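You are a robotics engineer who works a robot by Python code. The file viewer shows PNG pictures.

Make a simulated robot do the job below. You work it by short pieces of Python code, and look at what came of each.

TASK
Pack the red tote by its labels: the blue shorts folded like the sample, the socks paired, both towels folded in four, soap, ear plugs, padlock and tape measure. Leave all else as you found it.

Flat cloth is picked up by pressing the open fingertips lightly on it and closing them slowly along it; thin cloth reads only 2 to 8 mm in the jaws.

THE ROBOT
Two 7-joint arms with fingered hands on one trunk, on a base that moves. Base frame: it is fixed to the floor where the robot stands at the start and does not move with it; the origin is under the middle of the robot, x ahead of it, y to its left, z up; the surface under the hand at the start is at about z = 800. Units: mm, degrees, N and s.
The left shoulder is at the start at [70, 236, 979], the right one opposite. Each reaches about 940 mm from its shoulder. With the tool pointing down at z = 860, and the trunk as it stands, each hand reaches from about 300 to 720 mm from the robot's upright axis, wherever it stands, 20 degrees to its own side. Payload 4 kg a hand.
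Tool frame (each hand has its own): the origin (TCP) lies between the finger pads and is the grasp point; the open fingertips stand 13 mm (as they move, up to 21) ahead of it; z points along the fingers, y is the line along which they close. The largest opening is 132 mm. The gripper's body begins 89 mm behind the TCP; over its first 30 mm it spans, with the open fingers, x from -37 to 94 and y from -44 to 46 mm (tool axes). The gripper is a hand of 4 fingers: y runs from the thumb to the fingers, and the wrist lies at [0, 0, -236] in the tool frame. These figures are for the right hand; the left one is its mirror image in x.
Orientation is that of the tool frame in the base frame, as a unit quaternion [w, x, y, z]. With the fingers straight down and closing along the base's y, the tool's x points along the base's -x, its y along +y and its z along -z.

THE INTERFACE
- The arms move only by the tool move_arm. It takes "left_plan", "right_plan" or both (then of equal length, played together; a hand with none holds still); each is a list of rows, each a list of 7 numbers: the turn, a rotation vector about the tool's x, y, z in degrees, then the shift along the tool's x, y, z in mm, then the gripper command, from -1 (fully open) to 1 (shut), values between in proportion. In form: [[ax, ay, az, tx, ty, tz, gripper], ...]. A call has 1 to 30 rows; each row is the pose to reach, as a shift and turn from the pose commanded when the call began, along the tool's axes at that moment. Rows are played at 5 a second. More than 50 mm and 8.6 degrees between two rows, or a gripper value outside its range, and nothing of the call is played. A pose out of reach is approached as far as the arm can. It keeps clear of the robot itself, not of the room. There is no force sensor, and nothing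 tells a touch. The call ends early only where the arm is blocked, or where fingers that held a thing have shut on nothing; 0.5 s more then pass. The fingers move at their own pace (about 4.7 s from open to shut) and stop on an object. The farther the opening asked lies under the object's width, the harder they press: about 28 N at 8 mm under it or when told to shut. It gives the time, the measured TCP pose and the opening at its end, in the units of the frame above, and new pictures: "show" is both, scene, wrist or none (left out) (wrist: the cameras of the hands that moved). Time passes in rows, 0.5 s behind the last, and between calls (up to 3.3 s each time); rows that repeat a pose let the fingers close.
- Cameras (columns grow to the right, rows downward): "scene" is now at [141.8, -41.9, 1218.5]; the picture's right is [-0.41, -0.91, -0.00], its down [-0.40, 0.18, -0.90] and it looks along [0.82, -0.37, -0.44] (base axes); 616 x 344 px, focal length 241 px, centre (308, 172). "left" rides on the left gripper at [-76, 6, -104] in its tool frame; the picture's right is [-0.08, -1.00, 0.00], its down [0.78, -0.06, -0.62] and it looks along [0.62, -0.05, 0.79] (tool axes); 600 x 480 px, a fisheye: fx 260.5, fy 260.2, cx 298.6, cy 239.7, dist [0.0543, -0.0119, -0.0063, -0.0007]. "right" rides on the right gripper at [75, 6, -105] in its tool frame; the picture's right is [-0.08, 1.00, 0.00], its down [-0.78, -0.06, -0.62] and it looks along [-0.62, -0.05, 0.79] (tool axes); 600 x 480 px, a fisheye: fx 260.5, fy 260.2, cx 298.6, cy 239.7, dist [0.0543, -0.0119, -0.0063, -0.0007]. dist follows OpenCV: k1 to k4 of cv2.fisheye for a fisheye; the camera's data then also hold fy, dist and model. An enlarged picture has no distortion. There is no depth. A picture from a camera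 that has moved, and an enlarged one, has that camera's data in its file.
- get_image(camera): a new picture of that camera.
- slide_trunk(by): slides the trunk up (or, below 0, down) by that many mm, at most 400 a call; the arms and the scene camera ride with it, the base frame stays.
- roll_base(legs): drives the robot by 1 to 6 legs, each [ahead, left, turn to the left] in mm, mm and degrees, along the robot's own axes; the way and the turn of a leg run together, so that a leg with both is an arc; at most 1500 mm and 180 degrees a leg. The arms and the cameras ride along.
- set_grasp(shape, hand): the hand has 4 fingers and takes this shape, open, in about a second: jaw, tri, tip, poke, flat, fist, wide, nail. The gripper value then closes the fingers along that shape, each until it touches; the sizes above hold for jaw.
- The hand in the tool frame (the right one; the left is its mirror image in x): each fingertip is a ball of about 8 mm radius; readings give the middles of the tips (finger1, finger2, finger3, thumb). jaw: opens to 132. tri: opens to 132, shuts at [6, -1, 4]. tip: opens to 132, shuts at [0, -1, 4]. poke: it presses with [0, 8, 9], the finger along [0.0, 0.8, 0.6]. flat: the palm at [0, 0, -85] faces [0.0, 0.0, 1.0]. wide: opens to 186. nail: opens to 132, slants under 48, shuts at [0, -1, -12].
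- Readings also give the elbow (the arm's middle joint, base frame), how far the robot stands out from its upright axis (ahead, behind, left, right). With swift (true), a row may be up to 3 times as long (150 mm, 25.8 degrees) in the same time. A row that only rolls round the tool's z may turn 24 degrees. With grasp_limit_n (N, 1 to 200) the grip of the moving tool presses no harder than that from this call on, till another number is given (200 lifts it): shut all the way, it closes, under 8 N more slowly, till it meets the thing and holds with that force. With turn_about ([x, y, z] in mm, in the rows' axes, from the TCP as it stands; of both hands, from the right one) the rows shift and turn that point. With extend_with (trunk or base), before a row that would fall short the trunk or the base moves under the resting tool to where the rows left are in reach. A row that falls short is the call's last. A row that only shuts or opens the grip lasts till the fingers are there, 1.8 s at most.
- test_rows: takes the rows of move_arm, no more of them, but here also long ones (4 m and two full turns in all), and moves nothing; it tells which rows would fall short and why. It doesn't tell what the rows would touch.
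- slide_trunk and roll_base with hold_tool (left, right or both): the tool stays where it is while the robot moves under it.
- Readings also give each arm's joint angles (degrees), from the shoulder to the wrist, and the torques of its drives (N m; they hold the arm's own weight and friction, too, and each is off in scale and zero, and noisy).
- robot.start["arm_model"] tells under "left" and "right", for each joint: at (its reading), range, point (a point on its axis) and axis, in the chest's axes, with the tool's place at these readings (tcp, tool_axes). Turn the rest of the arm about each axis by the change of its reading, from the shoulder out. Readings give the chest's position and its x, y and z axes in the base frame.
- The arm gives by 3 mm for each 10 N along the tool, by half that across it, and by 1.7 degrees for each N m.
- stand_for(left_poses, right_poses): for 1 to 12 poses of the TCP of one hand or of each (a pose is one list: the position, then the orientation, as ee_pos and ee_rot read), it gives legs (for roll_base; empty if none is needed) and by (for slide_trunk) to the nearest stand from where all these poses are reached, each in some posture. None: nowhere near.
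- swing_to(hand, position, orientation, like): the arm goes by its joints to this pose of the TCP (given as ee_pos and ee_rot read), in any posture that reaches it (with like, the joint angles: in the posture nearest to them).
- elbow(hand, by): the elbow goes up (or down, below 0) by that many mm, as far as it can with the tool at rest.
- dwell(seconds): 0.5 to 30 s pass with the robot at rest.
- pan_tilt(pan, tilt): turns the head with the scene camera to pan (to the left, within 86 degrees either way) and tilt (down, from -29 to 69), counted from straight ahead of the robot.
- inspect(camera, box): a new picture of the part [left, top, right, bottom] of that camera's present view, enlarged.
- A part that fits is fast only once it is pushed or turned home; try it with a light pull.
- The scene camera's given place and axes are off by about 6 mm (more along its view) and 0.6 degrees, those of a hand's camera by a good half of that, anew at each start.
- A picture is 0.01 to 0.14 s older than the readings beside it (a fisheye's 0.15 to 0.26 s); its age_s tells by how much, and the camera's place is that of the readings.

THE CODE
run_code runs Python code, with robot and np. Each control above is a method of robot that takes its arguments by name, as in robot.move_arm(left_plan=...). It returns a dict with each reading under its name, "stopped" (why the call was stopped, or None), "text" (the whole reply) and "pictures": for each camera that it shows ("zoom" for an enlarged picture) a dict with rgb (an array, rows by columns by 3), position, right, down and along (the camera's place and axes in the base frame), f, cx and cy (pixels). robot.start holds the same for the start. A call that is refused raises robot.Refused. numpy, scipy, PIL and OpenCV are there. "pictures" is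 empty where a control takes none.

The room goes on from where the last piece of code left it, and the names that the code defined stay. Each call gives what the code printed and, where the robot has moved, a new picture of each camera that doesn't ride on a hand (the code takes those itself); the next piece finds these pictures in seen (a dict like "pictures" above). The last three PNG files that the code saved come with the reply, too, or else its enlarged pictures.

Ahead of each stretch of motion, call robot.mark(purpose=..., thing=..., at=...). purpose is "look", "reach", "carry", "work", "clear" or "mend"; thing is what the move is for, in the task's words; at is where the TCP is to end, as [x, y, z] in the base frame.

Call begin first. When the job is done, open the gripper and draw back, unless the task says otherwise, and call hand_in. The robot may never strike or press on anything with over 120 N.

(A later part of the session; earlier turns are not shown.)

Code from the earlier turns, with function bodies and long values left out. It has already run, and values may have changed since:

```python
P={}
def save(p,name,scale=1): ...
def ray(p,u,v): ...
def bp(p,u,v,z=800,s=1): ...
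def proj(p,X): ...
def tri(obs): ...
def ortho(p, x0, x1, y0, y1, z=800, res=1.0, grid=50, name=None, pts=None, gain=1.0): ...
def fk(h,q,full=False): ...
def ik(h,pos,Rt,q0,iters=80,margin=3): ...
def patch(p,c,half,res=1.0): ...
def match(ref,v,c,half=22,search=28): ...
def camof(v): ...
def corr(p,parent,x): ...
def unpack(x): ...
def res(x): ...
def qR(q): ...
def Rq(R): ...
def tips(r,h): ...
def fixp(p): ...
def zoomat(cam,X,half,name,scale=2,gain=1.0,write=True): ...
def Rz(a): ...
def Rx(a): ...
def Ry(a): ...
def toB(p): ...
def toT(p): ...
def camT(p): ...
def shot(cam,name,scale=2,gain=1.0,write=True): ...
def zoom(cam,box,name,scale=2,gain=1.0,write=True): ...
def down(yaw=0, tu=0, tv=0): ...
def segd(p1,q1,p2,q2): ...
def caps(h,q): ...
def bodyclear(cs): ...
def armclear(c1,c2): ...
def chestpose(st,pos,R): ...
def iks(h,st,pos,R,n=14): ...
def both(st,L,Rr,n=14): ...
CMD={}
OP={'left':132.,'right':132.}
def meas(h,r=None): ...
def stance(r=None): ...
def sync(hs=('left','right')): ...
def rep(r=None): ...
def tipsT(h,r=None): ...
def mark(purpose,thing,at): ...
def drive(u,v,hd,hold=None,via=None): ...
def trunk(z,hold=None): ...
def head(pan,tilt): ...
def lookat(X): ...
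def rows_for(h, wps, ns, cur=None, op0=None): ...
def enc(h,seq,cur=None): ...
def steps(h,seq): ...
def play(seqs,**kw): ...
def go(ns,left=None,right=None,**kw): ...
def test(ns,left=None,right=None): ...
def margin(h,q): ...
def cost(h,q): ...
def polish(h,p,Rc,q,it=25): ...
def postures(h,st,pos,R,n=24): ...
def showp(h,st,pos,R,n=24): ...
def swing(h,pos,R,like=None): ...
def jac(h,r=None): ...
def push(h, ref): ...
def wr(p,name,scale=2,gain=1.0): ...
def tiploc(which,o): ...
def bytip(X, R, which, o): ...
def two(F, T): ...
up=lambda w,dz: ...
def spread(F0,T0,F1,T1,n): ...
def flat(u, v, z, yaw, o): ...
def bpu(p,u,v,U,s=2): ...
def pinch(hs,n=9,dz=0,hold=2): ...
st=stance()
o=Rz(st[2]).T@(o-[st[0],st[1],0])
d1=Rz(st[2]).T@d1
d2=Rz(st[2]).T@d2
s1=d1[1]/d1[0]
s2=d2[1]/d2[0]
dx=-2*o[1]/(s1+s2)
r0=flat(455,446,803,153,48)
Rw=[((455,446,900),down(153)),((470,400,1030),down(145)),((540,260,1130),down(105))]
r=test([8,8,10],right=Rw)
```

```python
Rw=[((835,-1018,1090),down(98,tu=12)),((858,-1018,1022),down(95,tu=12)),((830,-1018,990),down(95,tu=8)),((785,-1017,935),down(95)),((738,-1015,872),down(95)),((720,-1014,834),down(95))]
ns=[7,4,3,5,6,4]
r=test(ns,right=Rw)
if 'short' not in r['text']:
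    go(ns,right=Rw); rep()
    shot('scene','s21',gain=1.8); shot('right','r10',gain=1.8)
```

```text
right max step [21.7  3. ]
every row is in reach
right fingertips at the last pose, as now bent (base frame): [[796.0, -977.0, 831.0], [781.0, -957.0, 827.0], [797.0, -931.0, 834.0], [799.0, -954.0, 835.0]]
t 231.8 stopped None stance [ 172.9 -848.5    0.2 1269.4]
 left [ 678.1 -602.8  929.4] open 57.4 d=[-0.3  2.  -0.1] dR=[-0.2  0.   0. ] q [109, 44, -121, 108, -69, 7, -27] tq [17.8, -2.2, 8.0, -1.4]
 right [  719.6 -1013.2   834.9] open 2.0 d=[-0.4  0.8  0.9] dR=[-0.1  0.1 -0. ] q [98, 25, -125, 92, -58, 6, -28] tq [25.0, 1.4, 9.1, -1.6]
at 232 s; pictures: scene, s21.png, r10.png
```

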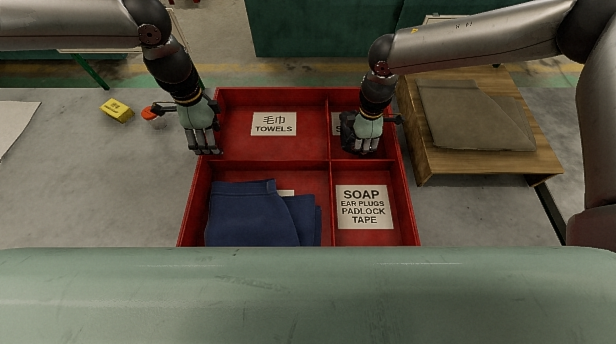

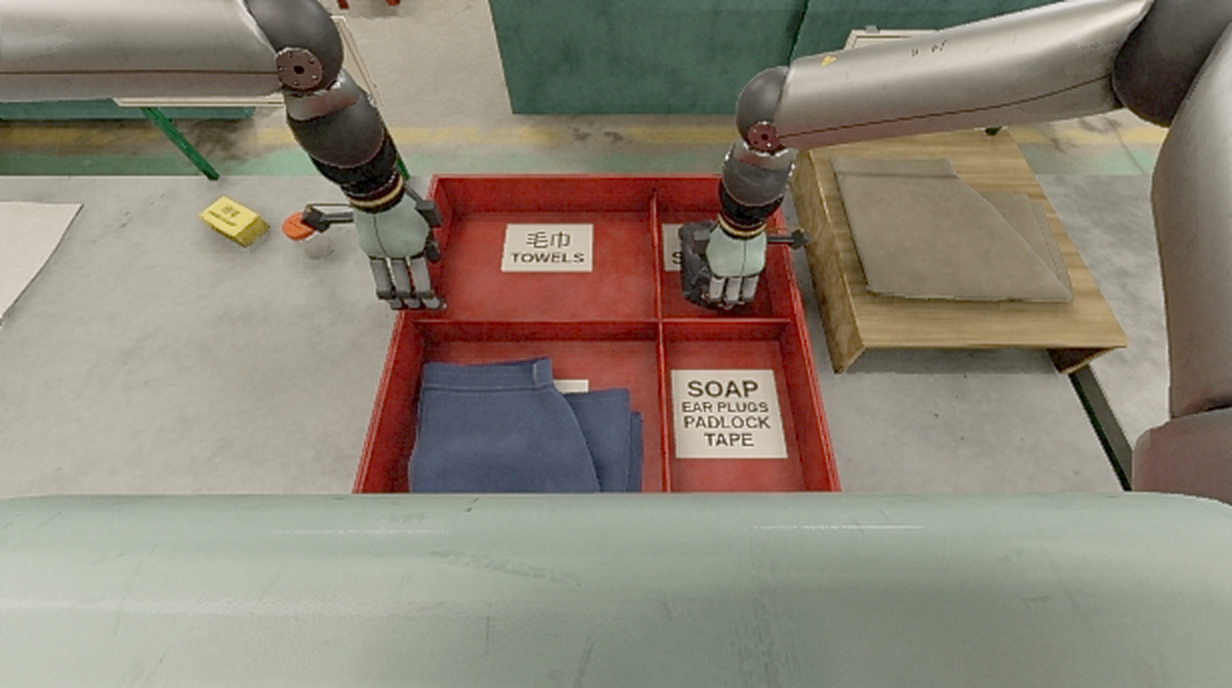

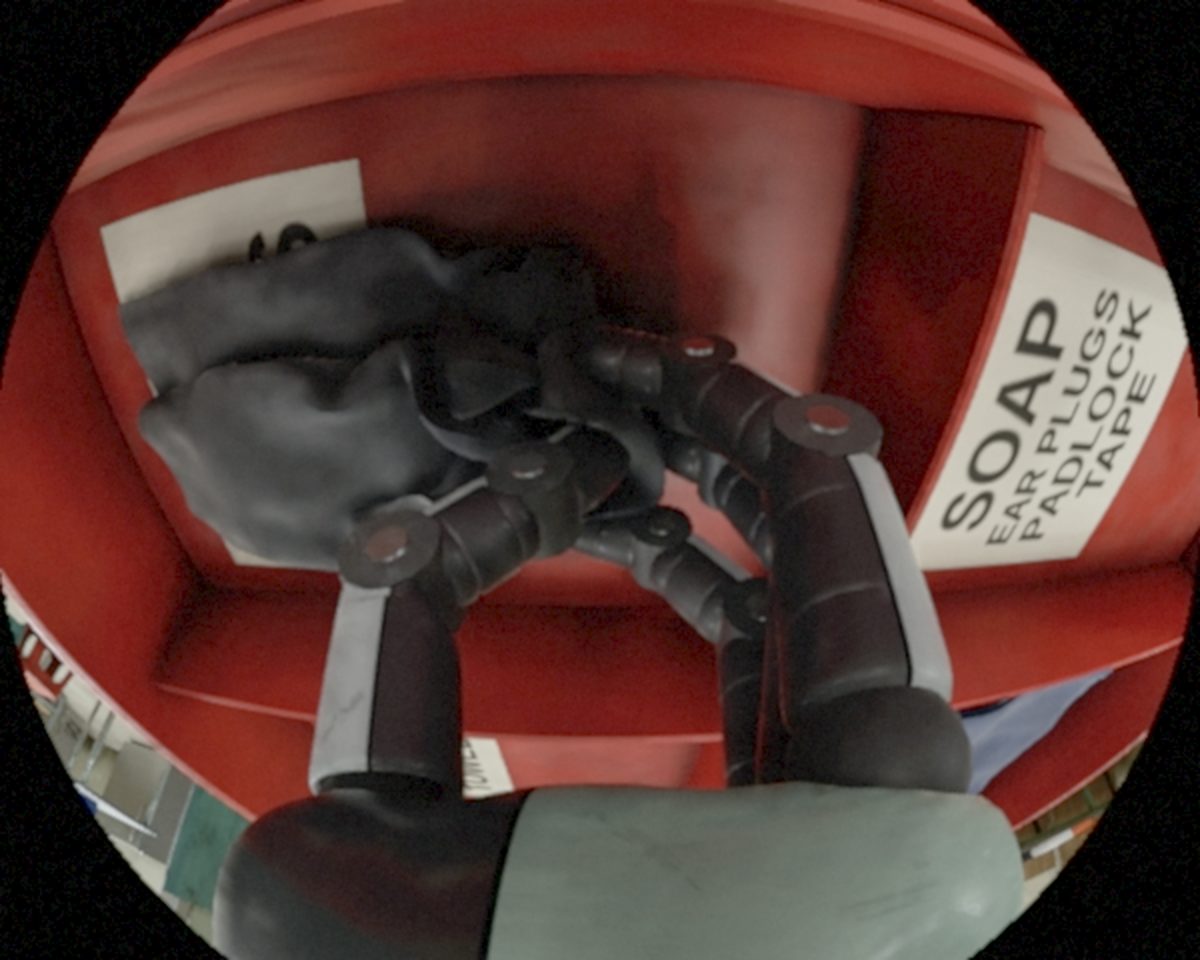

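```python
mark('clear','the socks',(650,-1080,1000))
OP['right']=2
go([6,4,8],right=[((722,-1014,838),None,32),((708,-1014,872),None,38),((640,-1100,990),down(90),45)]); rep()
zoomat('scene',(790,-1010,815),170,'za',gain=2.4); zoomat('right',(790,-1010,815),150,'zb',gain=2.4)
```

```text
t 237.8 stopped None stance [ 172.9 -848.5    0.2 1269.3]
 left [ 678.1 -603.3  929.7] open 57.4 d=[-0.4  1.5  0.2] dR=[-0.2  0.   0. ] q [109, 44, -121, 108, -69, 7, -27] tq [17.4, -2.4, 7.9, -1.4]
 right [  638.9 -1099.7   990.4] open 43.6 d=[-1.1  0.3  0.4] dR=[ 0.2 -0.   0.3] q [119, 48, -121, 120, -73, 12, -21] tq [20.8, -1.9, 10.5, -1.6]
at 238 s; pictures: scene, za.png, zb.png
```

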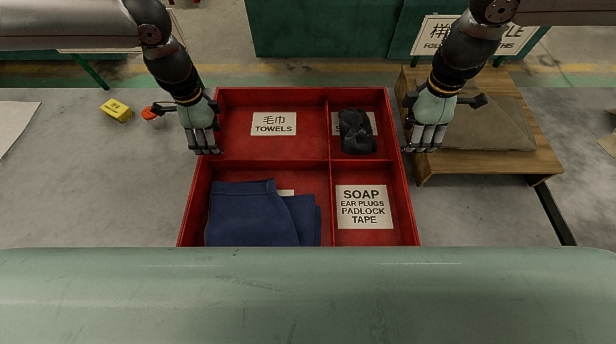

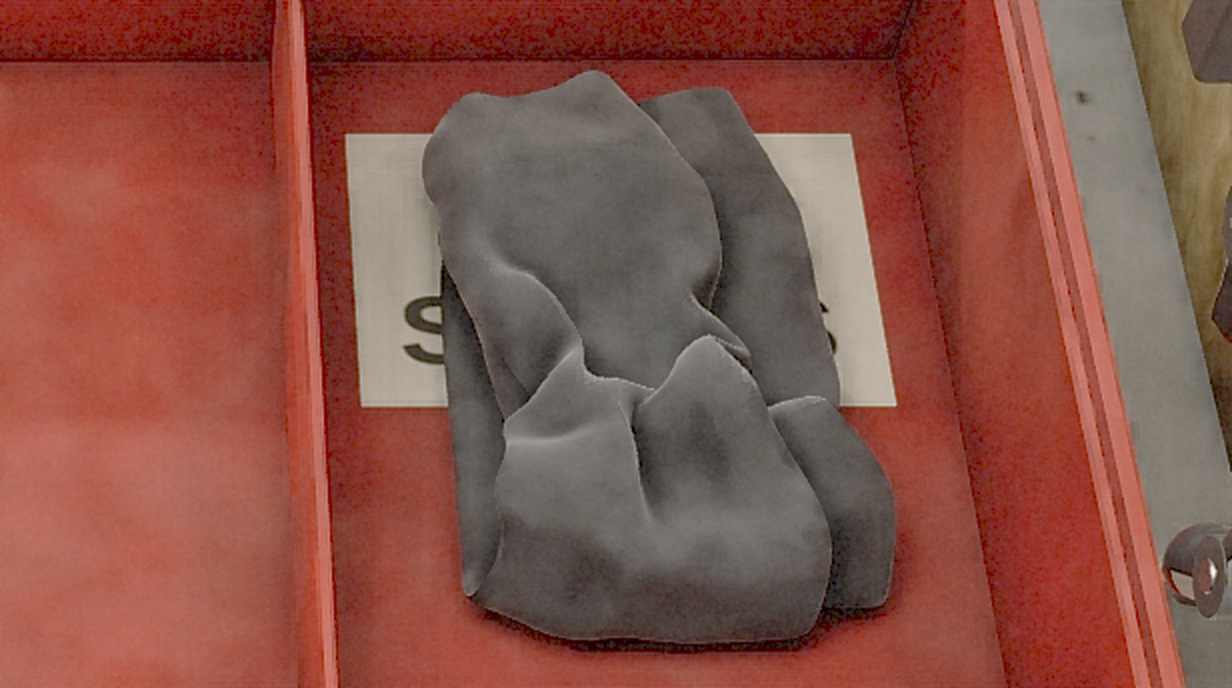

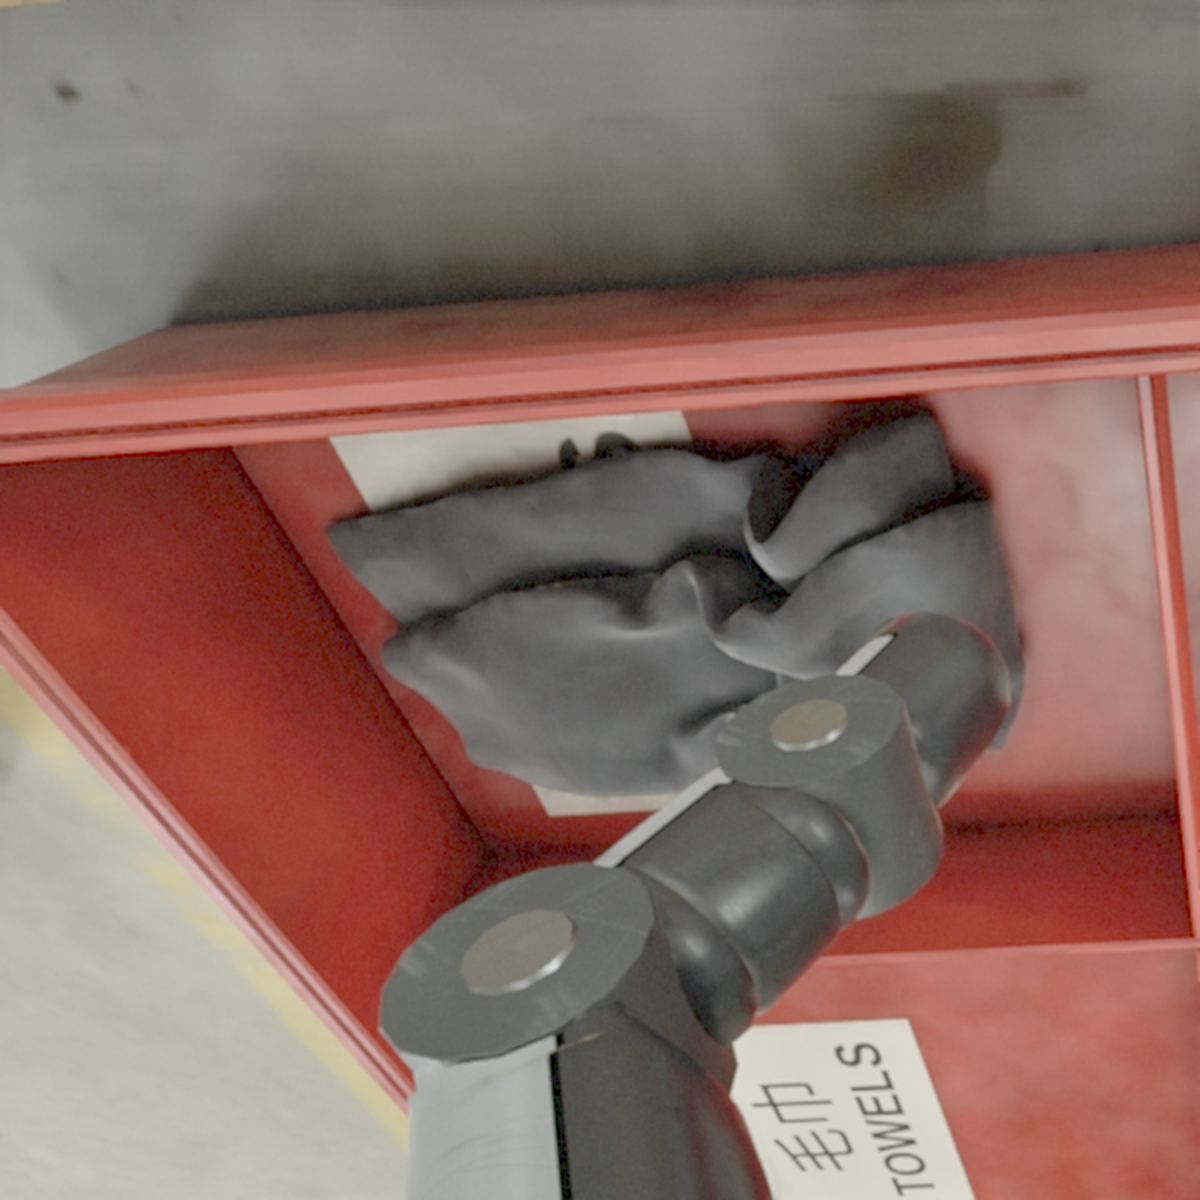

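```python
mark('work','the socks',(820,-1005,828))
r0=two((800,-1005,815),(855,-1000,810))
Rw=[((770,-1030,945),down(92),40),up(r0,25),r0]
r=test([8,6,3],right=Rw)
if 'short' not in r['text']:
    go([8,6,3],right=Rw); rep(); print(tipsT('right')-[0,0,8])
    play({'right':spread((800,-1005,815),(855,-1000,810),(712,-1010,813),(855,-1000,808),17)}); rep()
    mark('clear','the socks',(660,-1080,990))
    go([4,9],right=[(CMD['right'][0]+[0,0,55],None,120),((660,-1095,990),down(90),75)])
    zoomat('scene',(790,-1010,815),170,'za',gain=2.4); zoomat('right',(790,-1010,815),150,'zb',gain=2.4)
```

```text
right max step [22.9  1.9]
every row is in reach
right fingertips at the last pose, as now bent (base frame): [[877.0, -962.0, 823.0], [873.0, -939.0, 824.0], [869.0, -916.0, 824.0], [934.0, -929.0, 817.0]]
t 241.6 stopped None stance [ 172.9 -848.5    0.2 1270.1]
 left [ 677.8 -602.   929.6] open 57.4 d=[-0.7  2.8  0.1] dR=[-0.2  0.   0. ] q [109, 44, -121, 109, -69, 7, -27] tq [16.9, -3.0, 7.9, -1.5]
 right [  828.3 -1000.9   826.6] open 38.4 d=[0.7 1.6 1.9] dR=[-0.  -0.1  0.3] q [89, 2, -134, 41, -63, 36, -50] tq [27.6, 0.9, 4.8, -3.4]
[[  802.2 -1026.5   816.7]
 [  799.7 -1003.6   816.5]
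 [  797.8  -980.7   817.1]
 [  856.3  -998.6   811.3]]
t 245.5 stopped None stance [ 172.9 -848.5    0.2 1269.8]
 left [ 678.1 -602.5  929.4] open 57.4 d=[-0.3  2.3 -0.1] dR=[-0.2  0.   0. ] q [109, 44, -121, 108, -69, 7, -27] tq [17.6, -2.6, 8.2, -1.3]
 right [  782.7 -1004.1   823.7] open 126.8 d=[-0.6  0.9  1. ] dR=[-0.2  0.   0.3] q [92, 16, -122, 69, -62, 15, -39] tq [27.3, 1.0, 8.0, -1.7]
at 249 s; pictures: scene, za.png, zb.png
```

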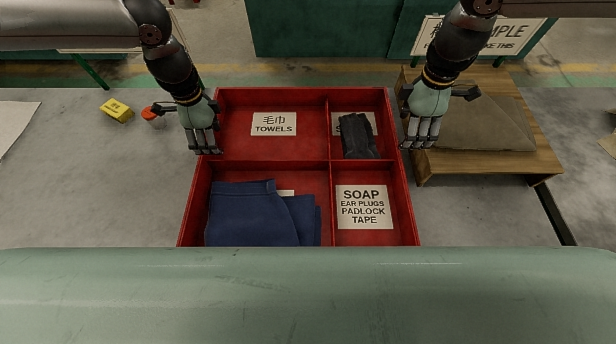

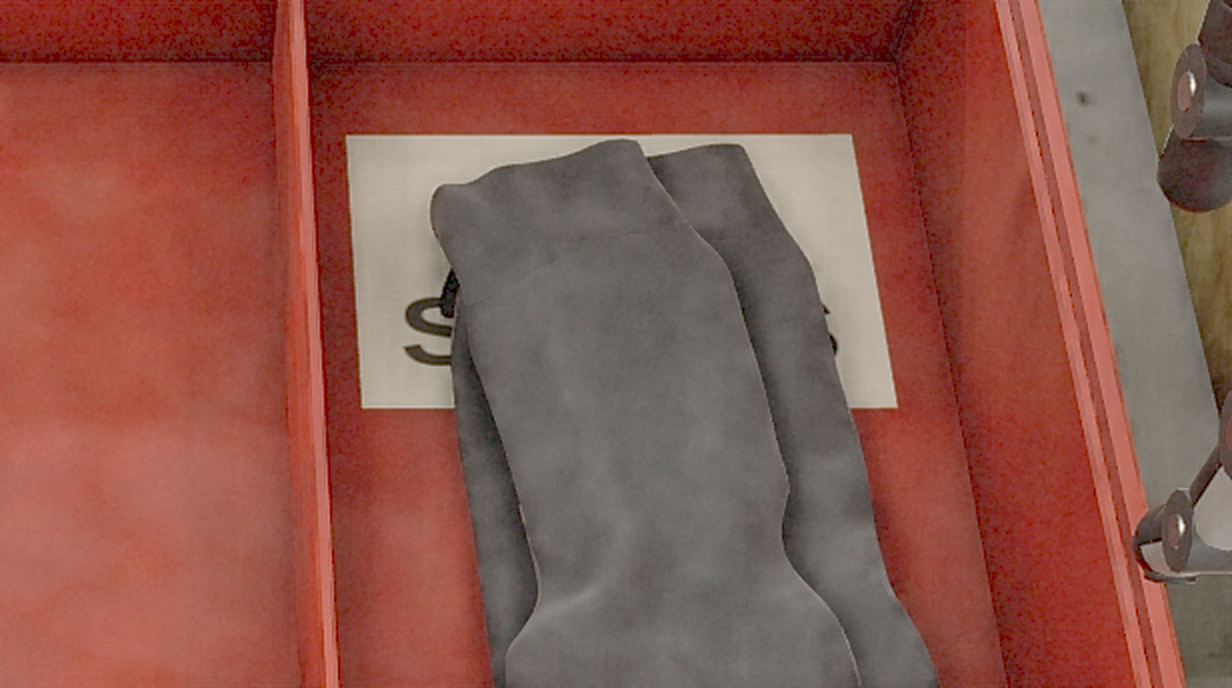

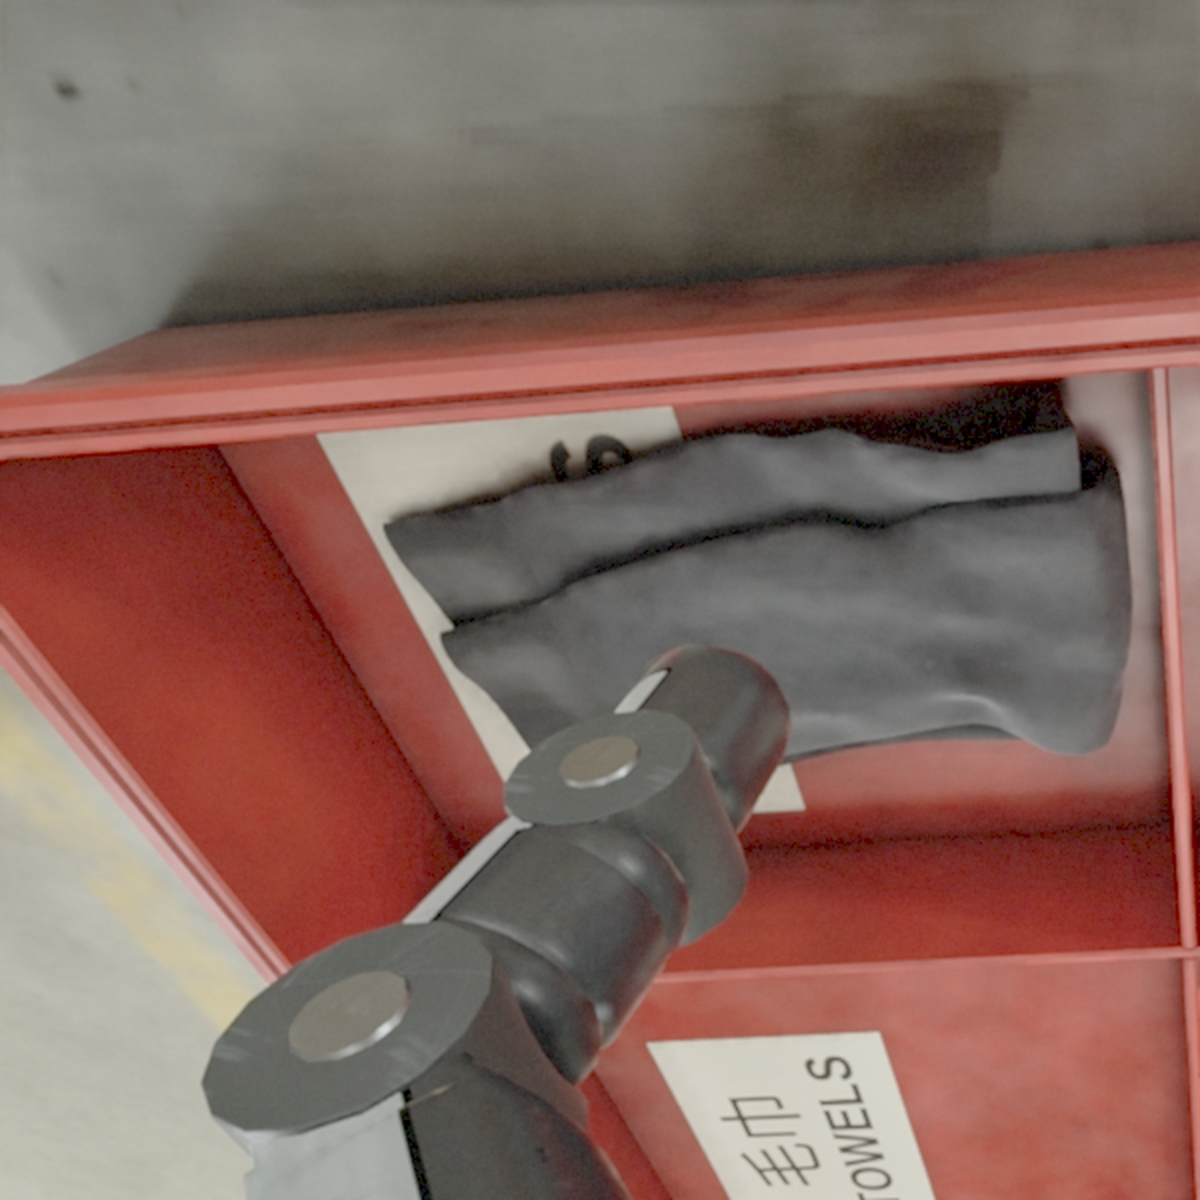

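```python
mark('reach','the beige towel',(795,345,815))
drive(170,255,0); sync(); rep()
shot('scene','s22',gain=1.3)
zoomat('scene',(800,250,805),240,'tw1',gain=1.1,write=False); ortho('tw1',620,980,70,430,z=805,res=0.5,name='oa',gain=1.1)
zoomat('left',(840,570,820),150,'gl3',gain=1.3)
```

```text
t 254.3 stopped None stance [ 173.   263.2    0.2 1269.5]
 left [677.5 509.6 929.1] open 57.4 d=[0. 0. 0.] dR=[0. 0. 0.] q [109, 44, -121, 108, -69, 7, -27] tq [17.9, -2.6, 8.1, -0.7]
 right [656.5  18.7 990.6] open 74.4 d=[0. 0. 0.] dR=[0. 0. 0.] q [117, 45, -120, 115, -73, 13, -23] tq [20.9, -1.2, 10.6, -1.8]
at 254 s; pictures: scene, s22.png, oa.png, gl3.png
```

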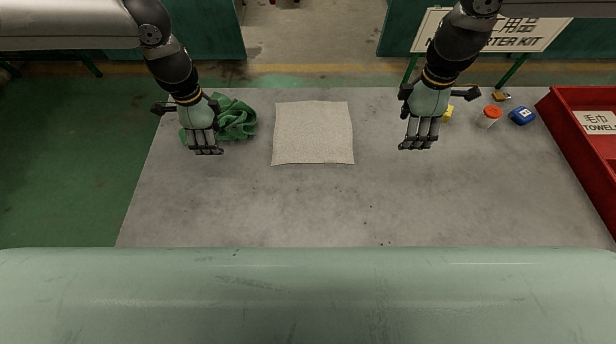

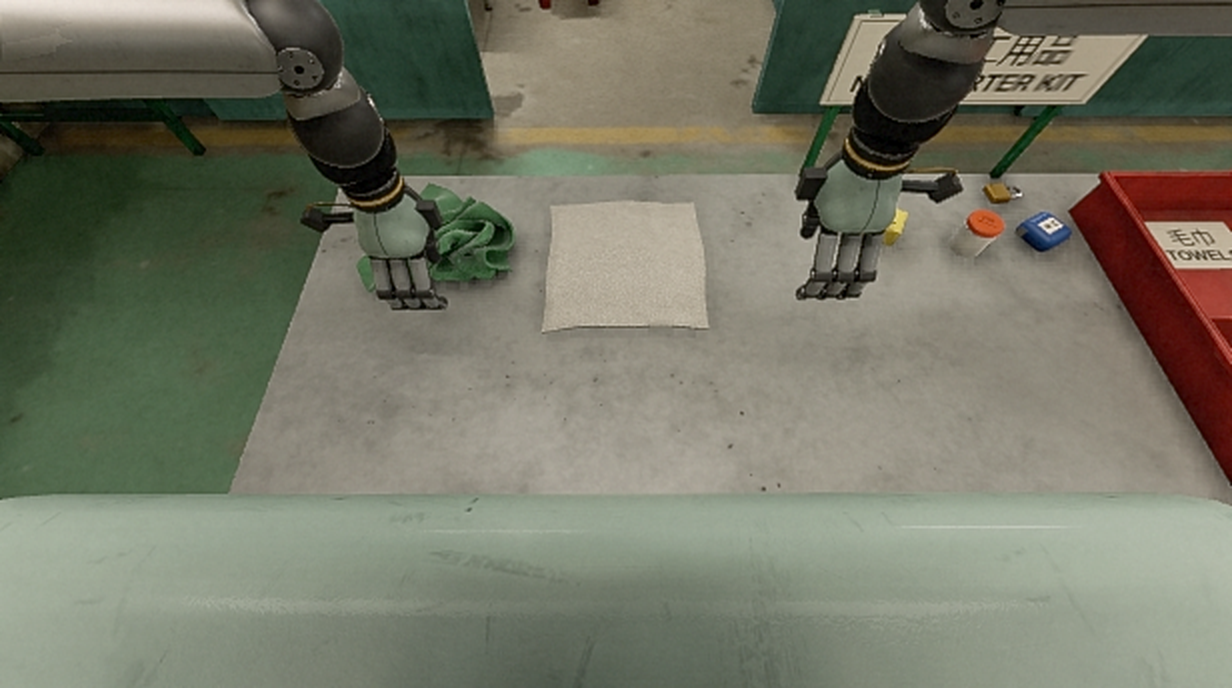

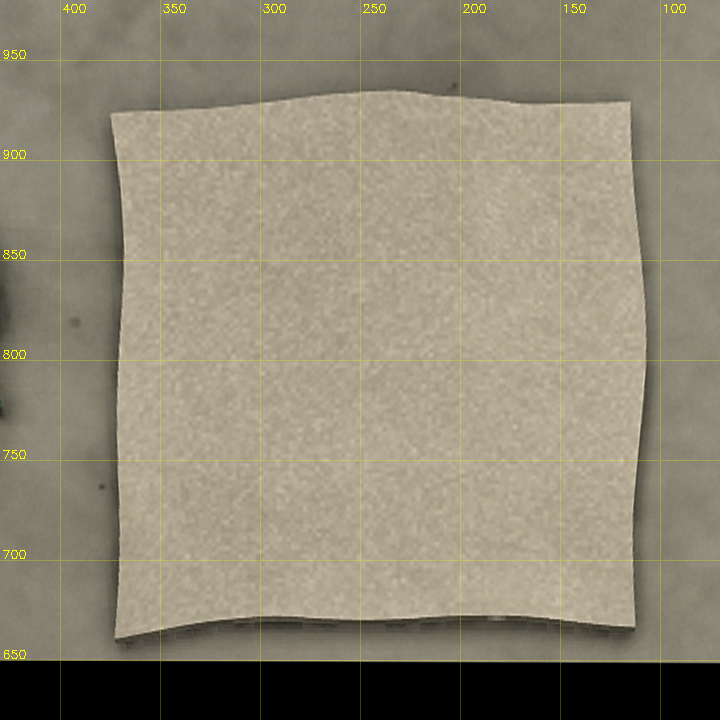

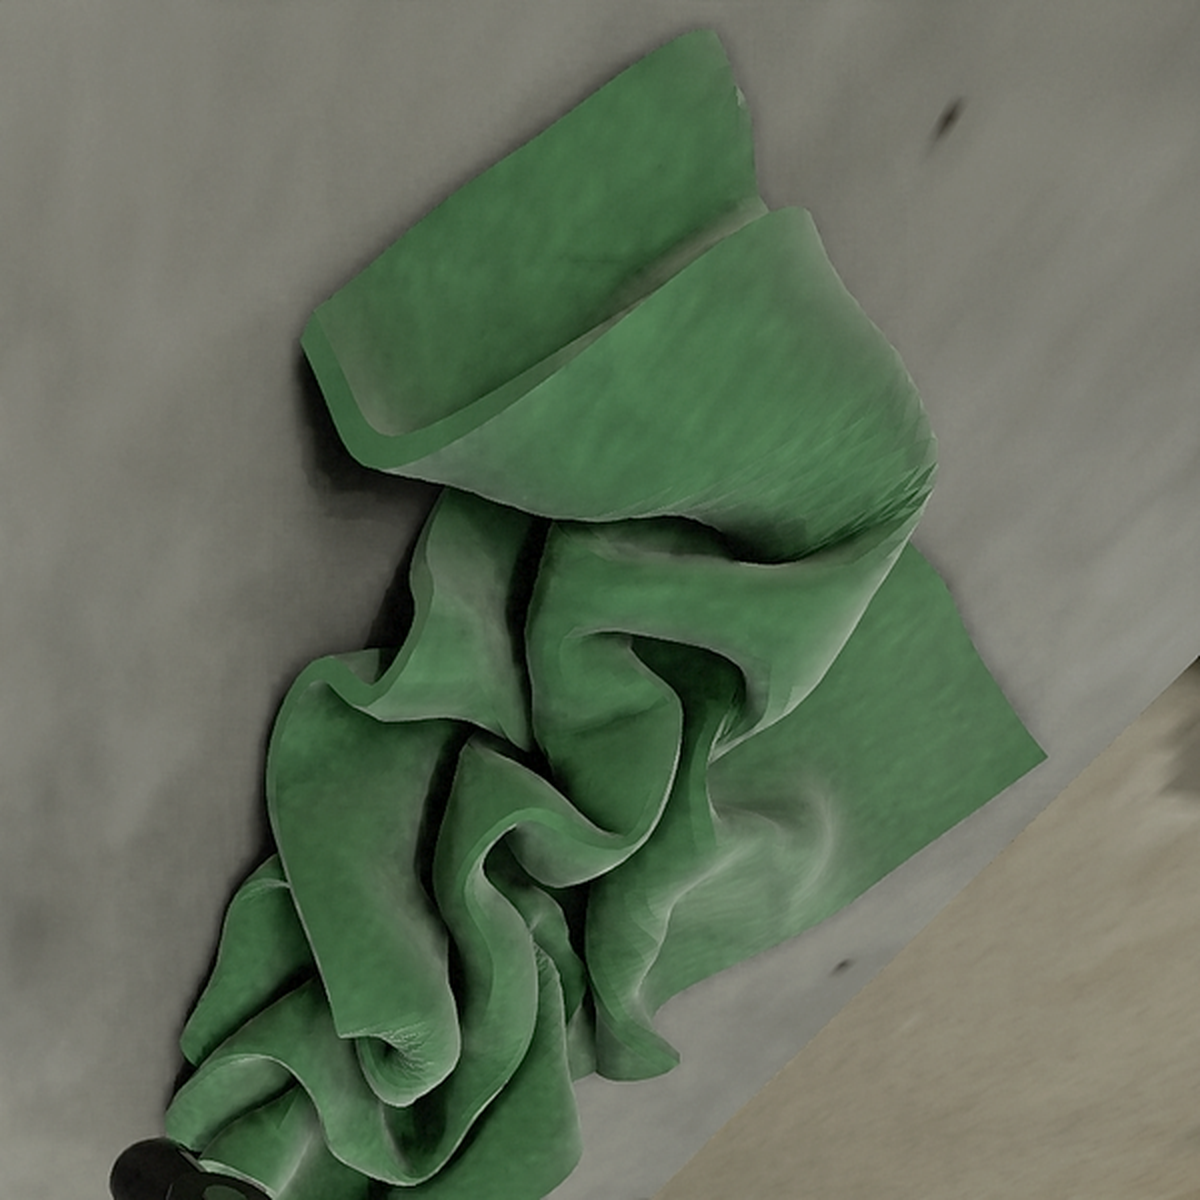

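```python
mark('look','the second towel',CMD['left'][0])
head(80,28); shot('scene','s23',gain=1.5)
zoomat('left',(700,350,805),60,'zb',gain=1.3)
```

```text
at 256 s; pictures: scene, s23.png, zb.png
```

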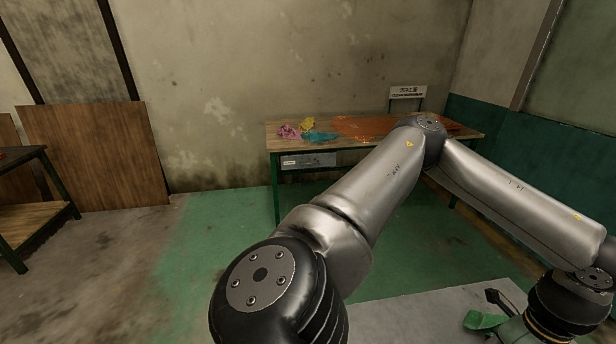

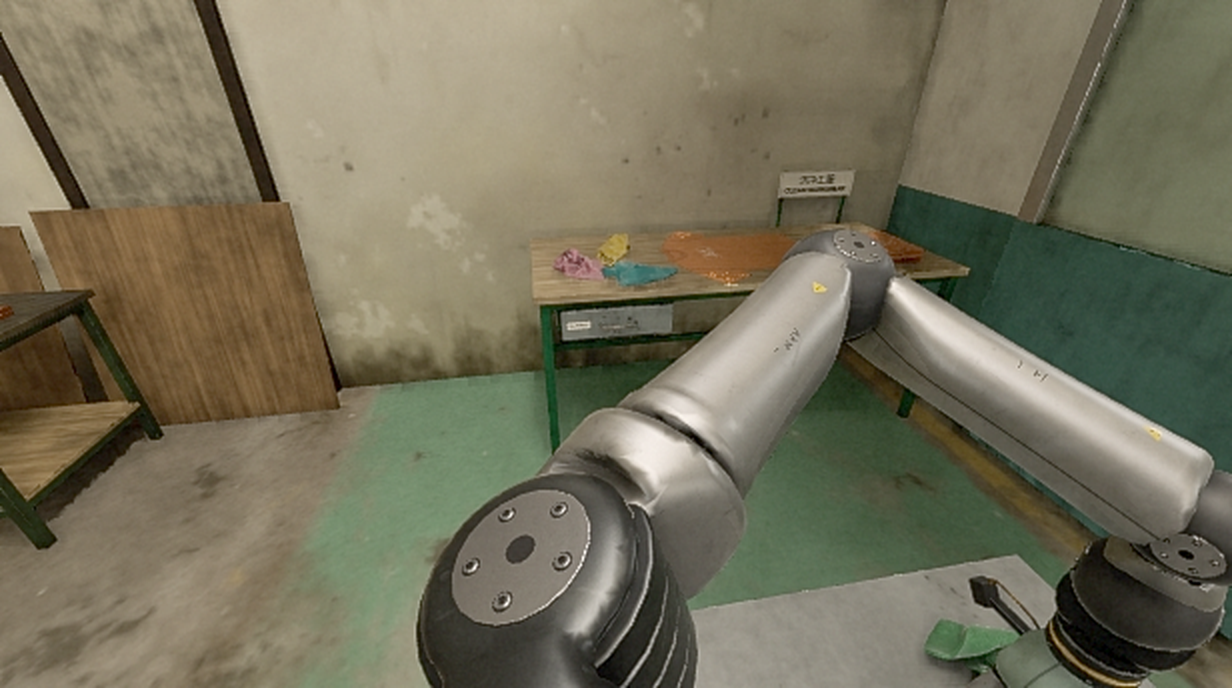

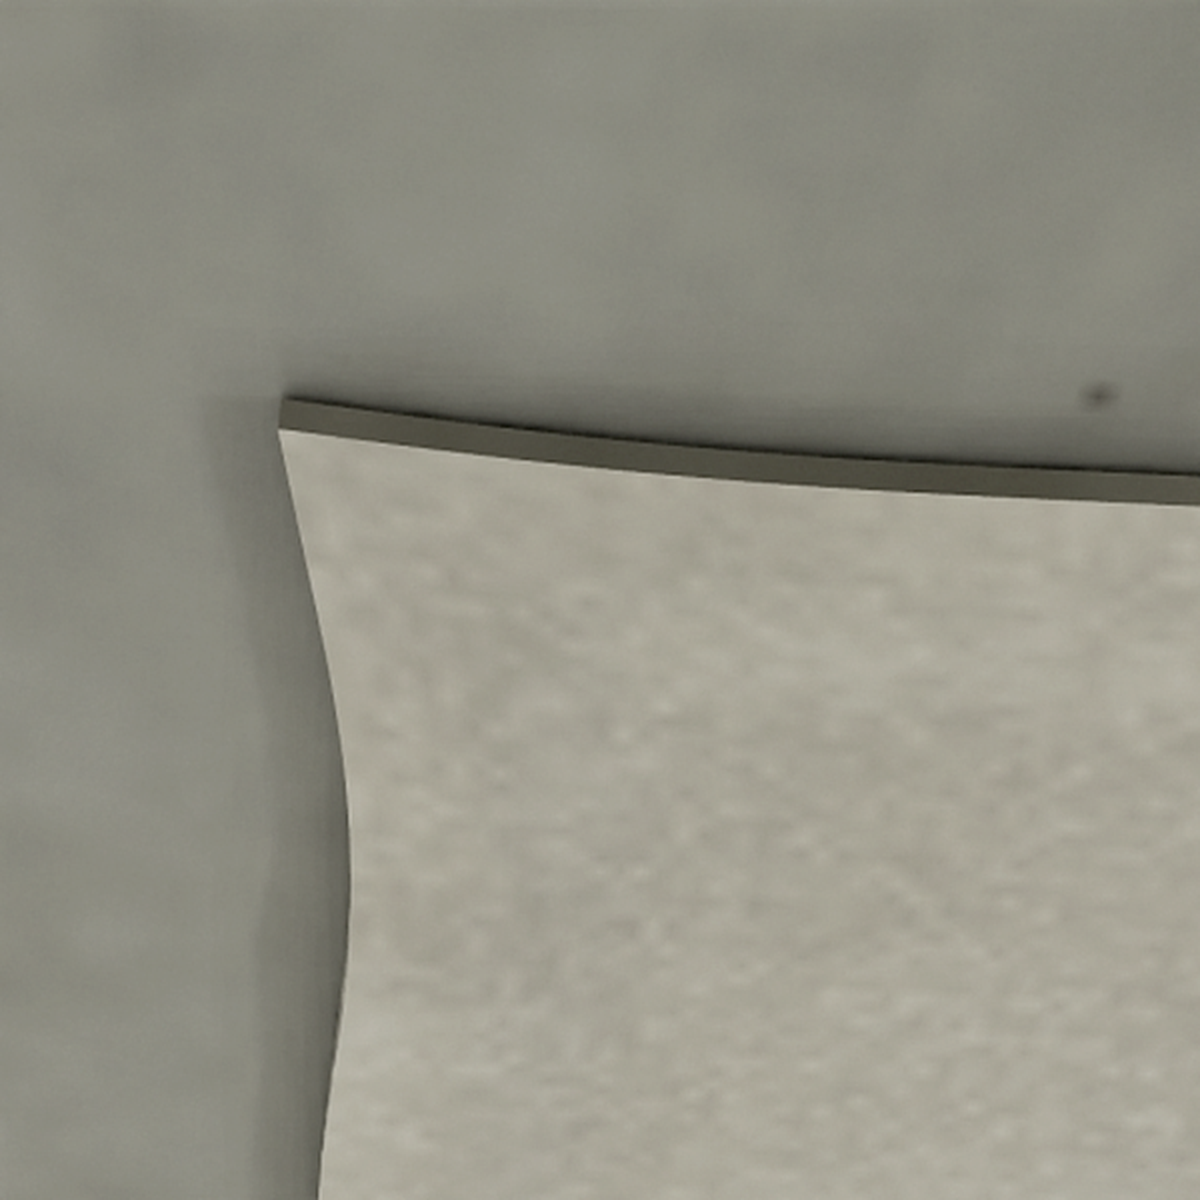

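```python
zoom('scene',[258,105,360,162],'za',gain=1.4)
zoom('scene',[350,75,490,153],'zb',gain=1.4)
```

```text
at 256 s; pictures: za.png, zb.png
```

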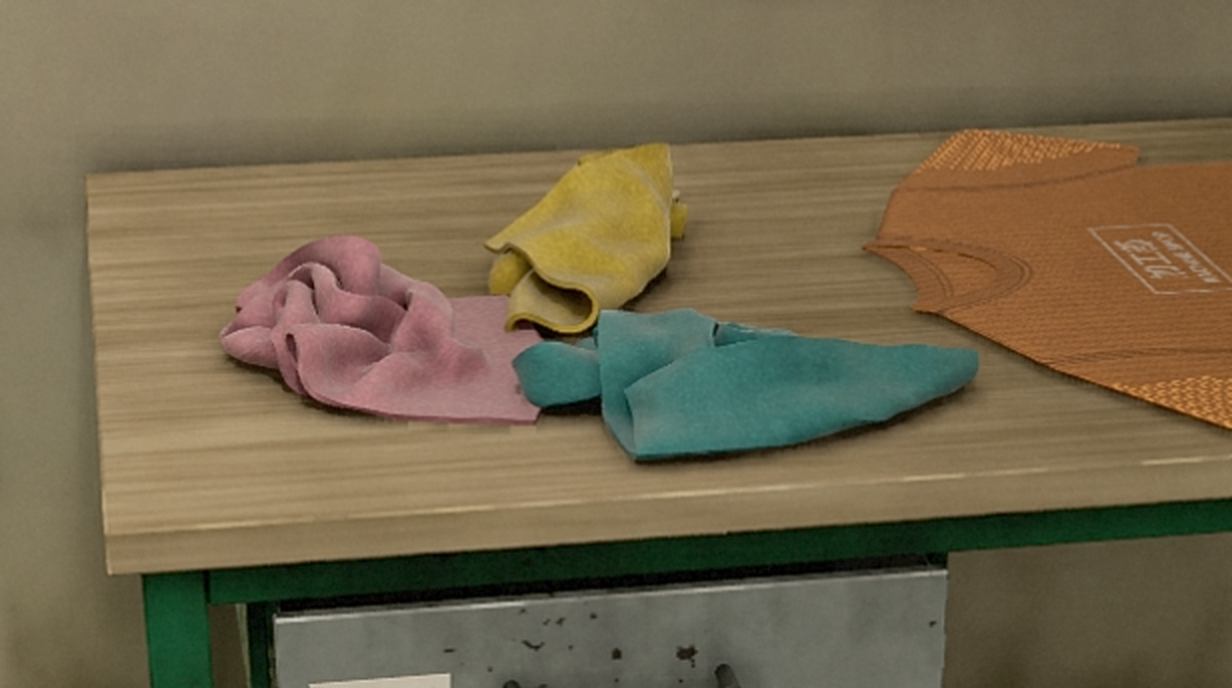

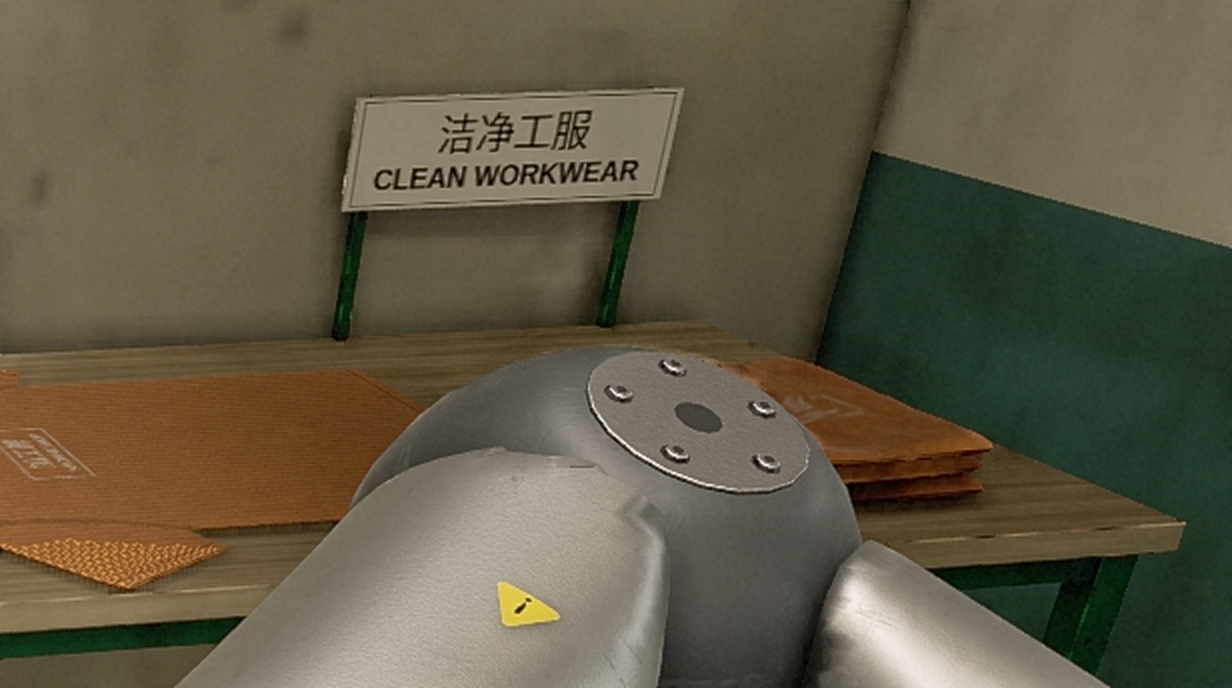

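```python
mark('reach','the beige towel',(798,338,815))
head(0,52)
l0=flat(798,338,802,90,36); r0=flat(802,146,800.5,90,36)
Lw=[flat(780,365,885,90,45),flat(798,338,818,90,36),l0]; Rw=[flat(785,130,895,90,45),flat(802,146,818,90,36),r0]
r=test([9,6,4],left=Lw,right=Rw)
if 'short' not in r['text']:
    go([9,6,4],left=Lw,right=Rw); rep()
    for h in('left','right'): print(h,tipsT(h)-[0,0,8])
    shot('right','r10',gain=1.2); shot('left','l10',gain=1.2)
    zoomat('scene',(840,570,820),190,'g1',gain=1.3)
```

```text
left max step [27.6  0.3]
right max step [28.2  0.3]
every row is in reach
left fingertips at the last pose, as now bent (base frame): [[730.0, 419.0, 811.0], [732.0, 396.0, 811.0], [735.0, 373.0, 811.0], [807.0, 402.0, 810.0]]
right fingertips at the last pose, as now bent (base frame): [[745.0, 182.0, 810.0], [743.0, 205.0, 810.0], [741.0, 228.0, 810.0], [835.0, 212.0, 807.0]]
t 262.4 stopped None stance [ 173.1  262.8    0.2 1270. ]
 left [799.8 336.1 819. ] open 36.6 d=[ 2.1 -1.9  4.8] dR=[-0.  -0.6  0.4] q [89, 4, -122, 56, -63, 18, -34] tq [17.8, -1.1, 4.4, -1.8]
 right [801.9 144.9 816. ] open 36.2 d=[ 0.2 -1.1  3.3] dR=[-0.  -0.5 -0.2] q [91, 8, -126, 59, -60, 19, -34] tq [25.0, 1.3, 7.1, -1.6]
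left [[773.7 359.5 806.7]
 [773.8 336.6 806.5]
 [774.9 313.3 806.4]
 [826.6 336.2 807.3]]
right [[775.5 121.6 804.7]
 [776.4 145.3 803.9]
 [776.  168.6 804.3]
 [829.3 145.5 804.2]]
at 262 s; pictures: scene, r10.png, l10.png, g1.png
```

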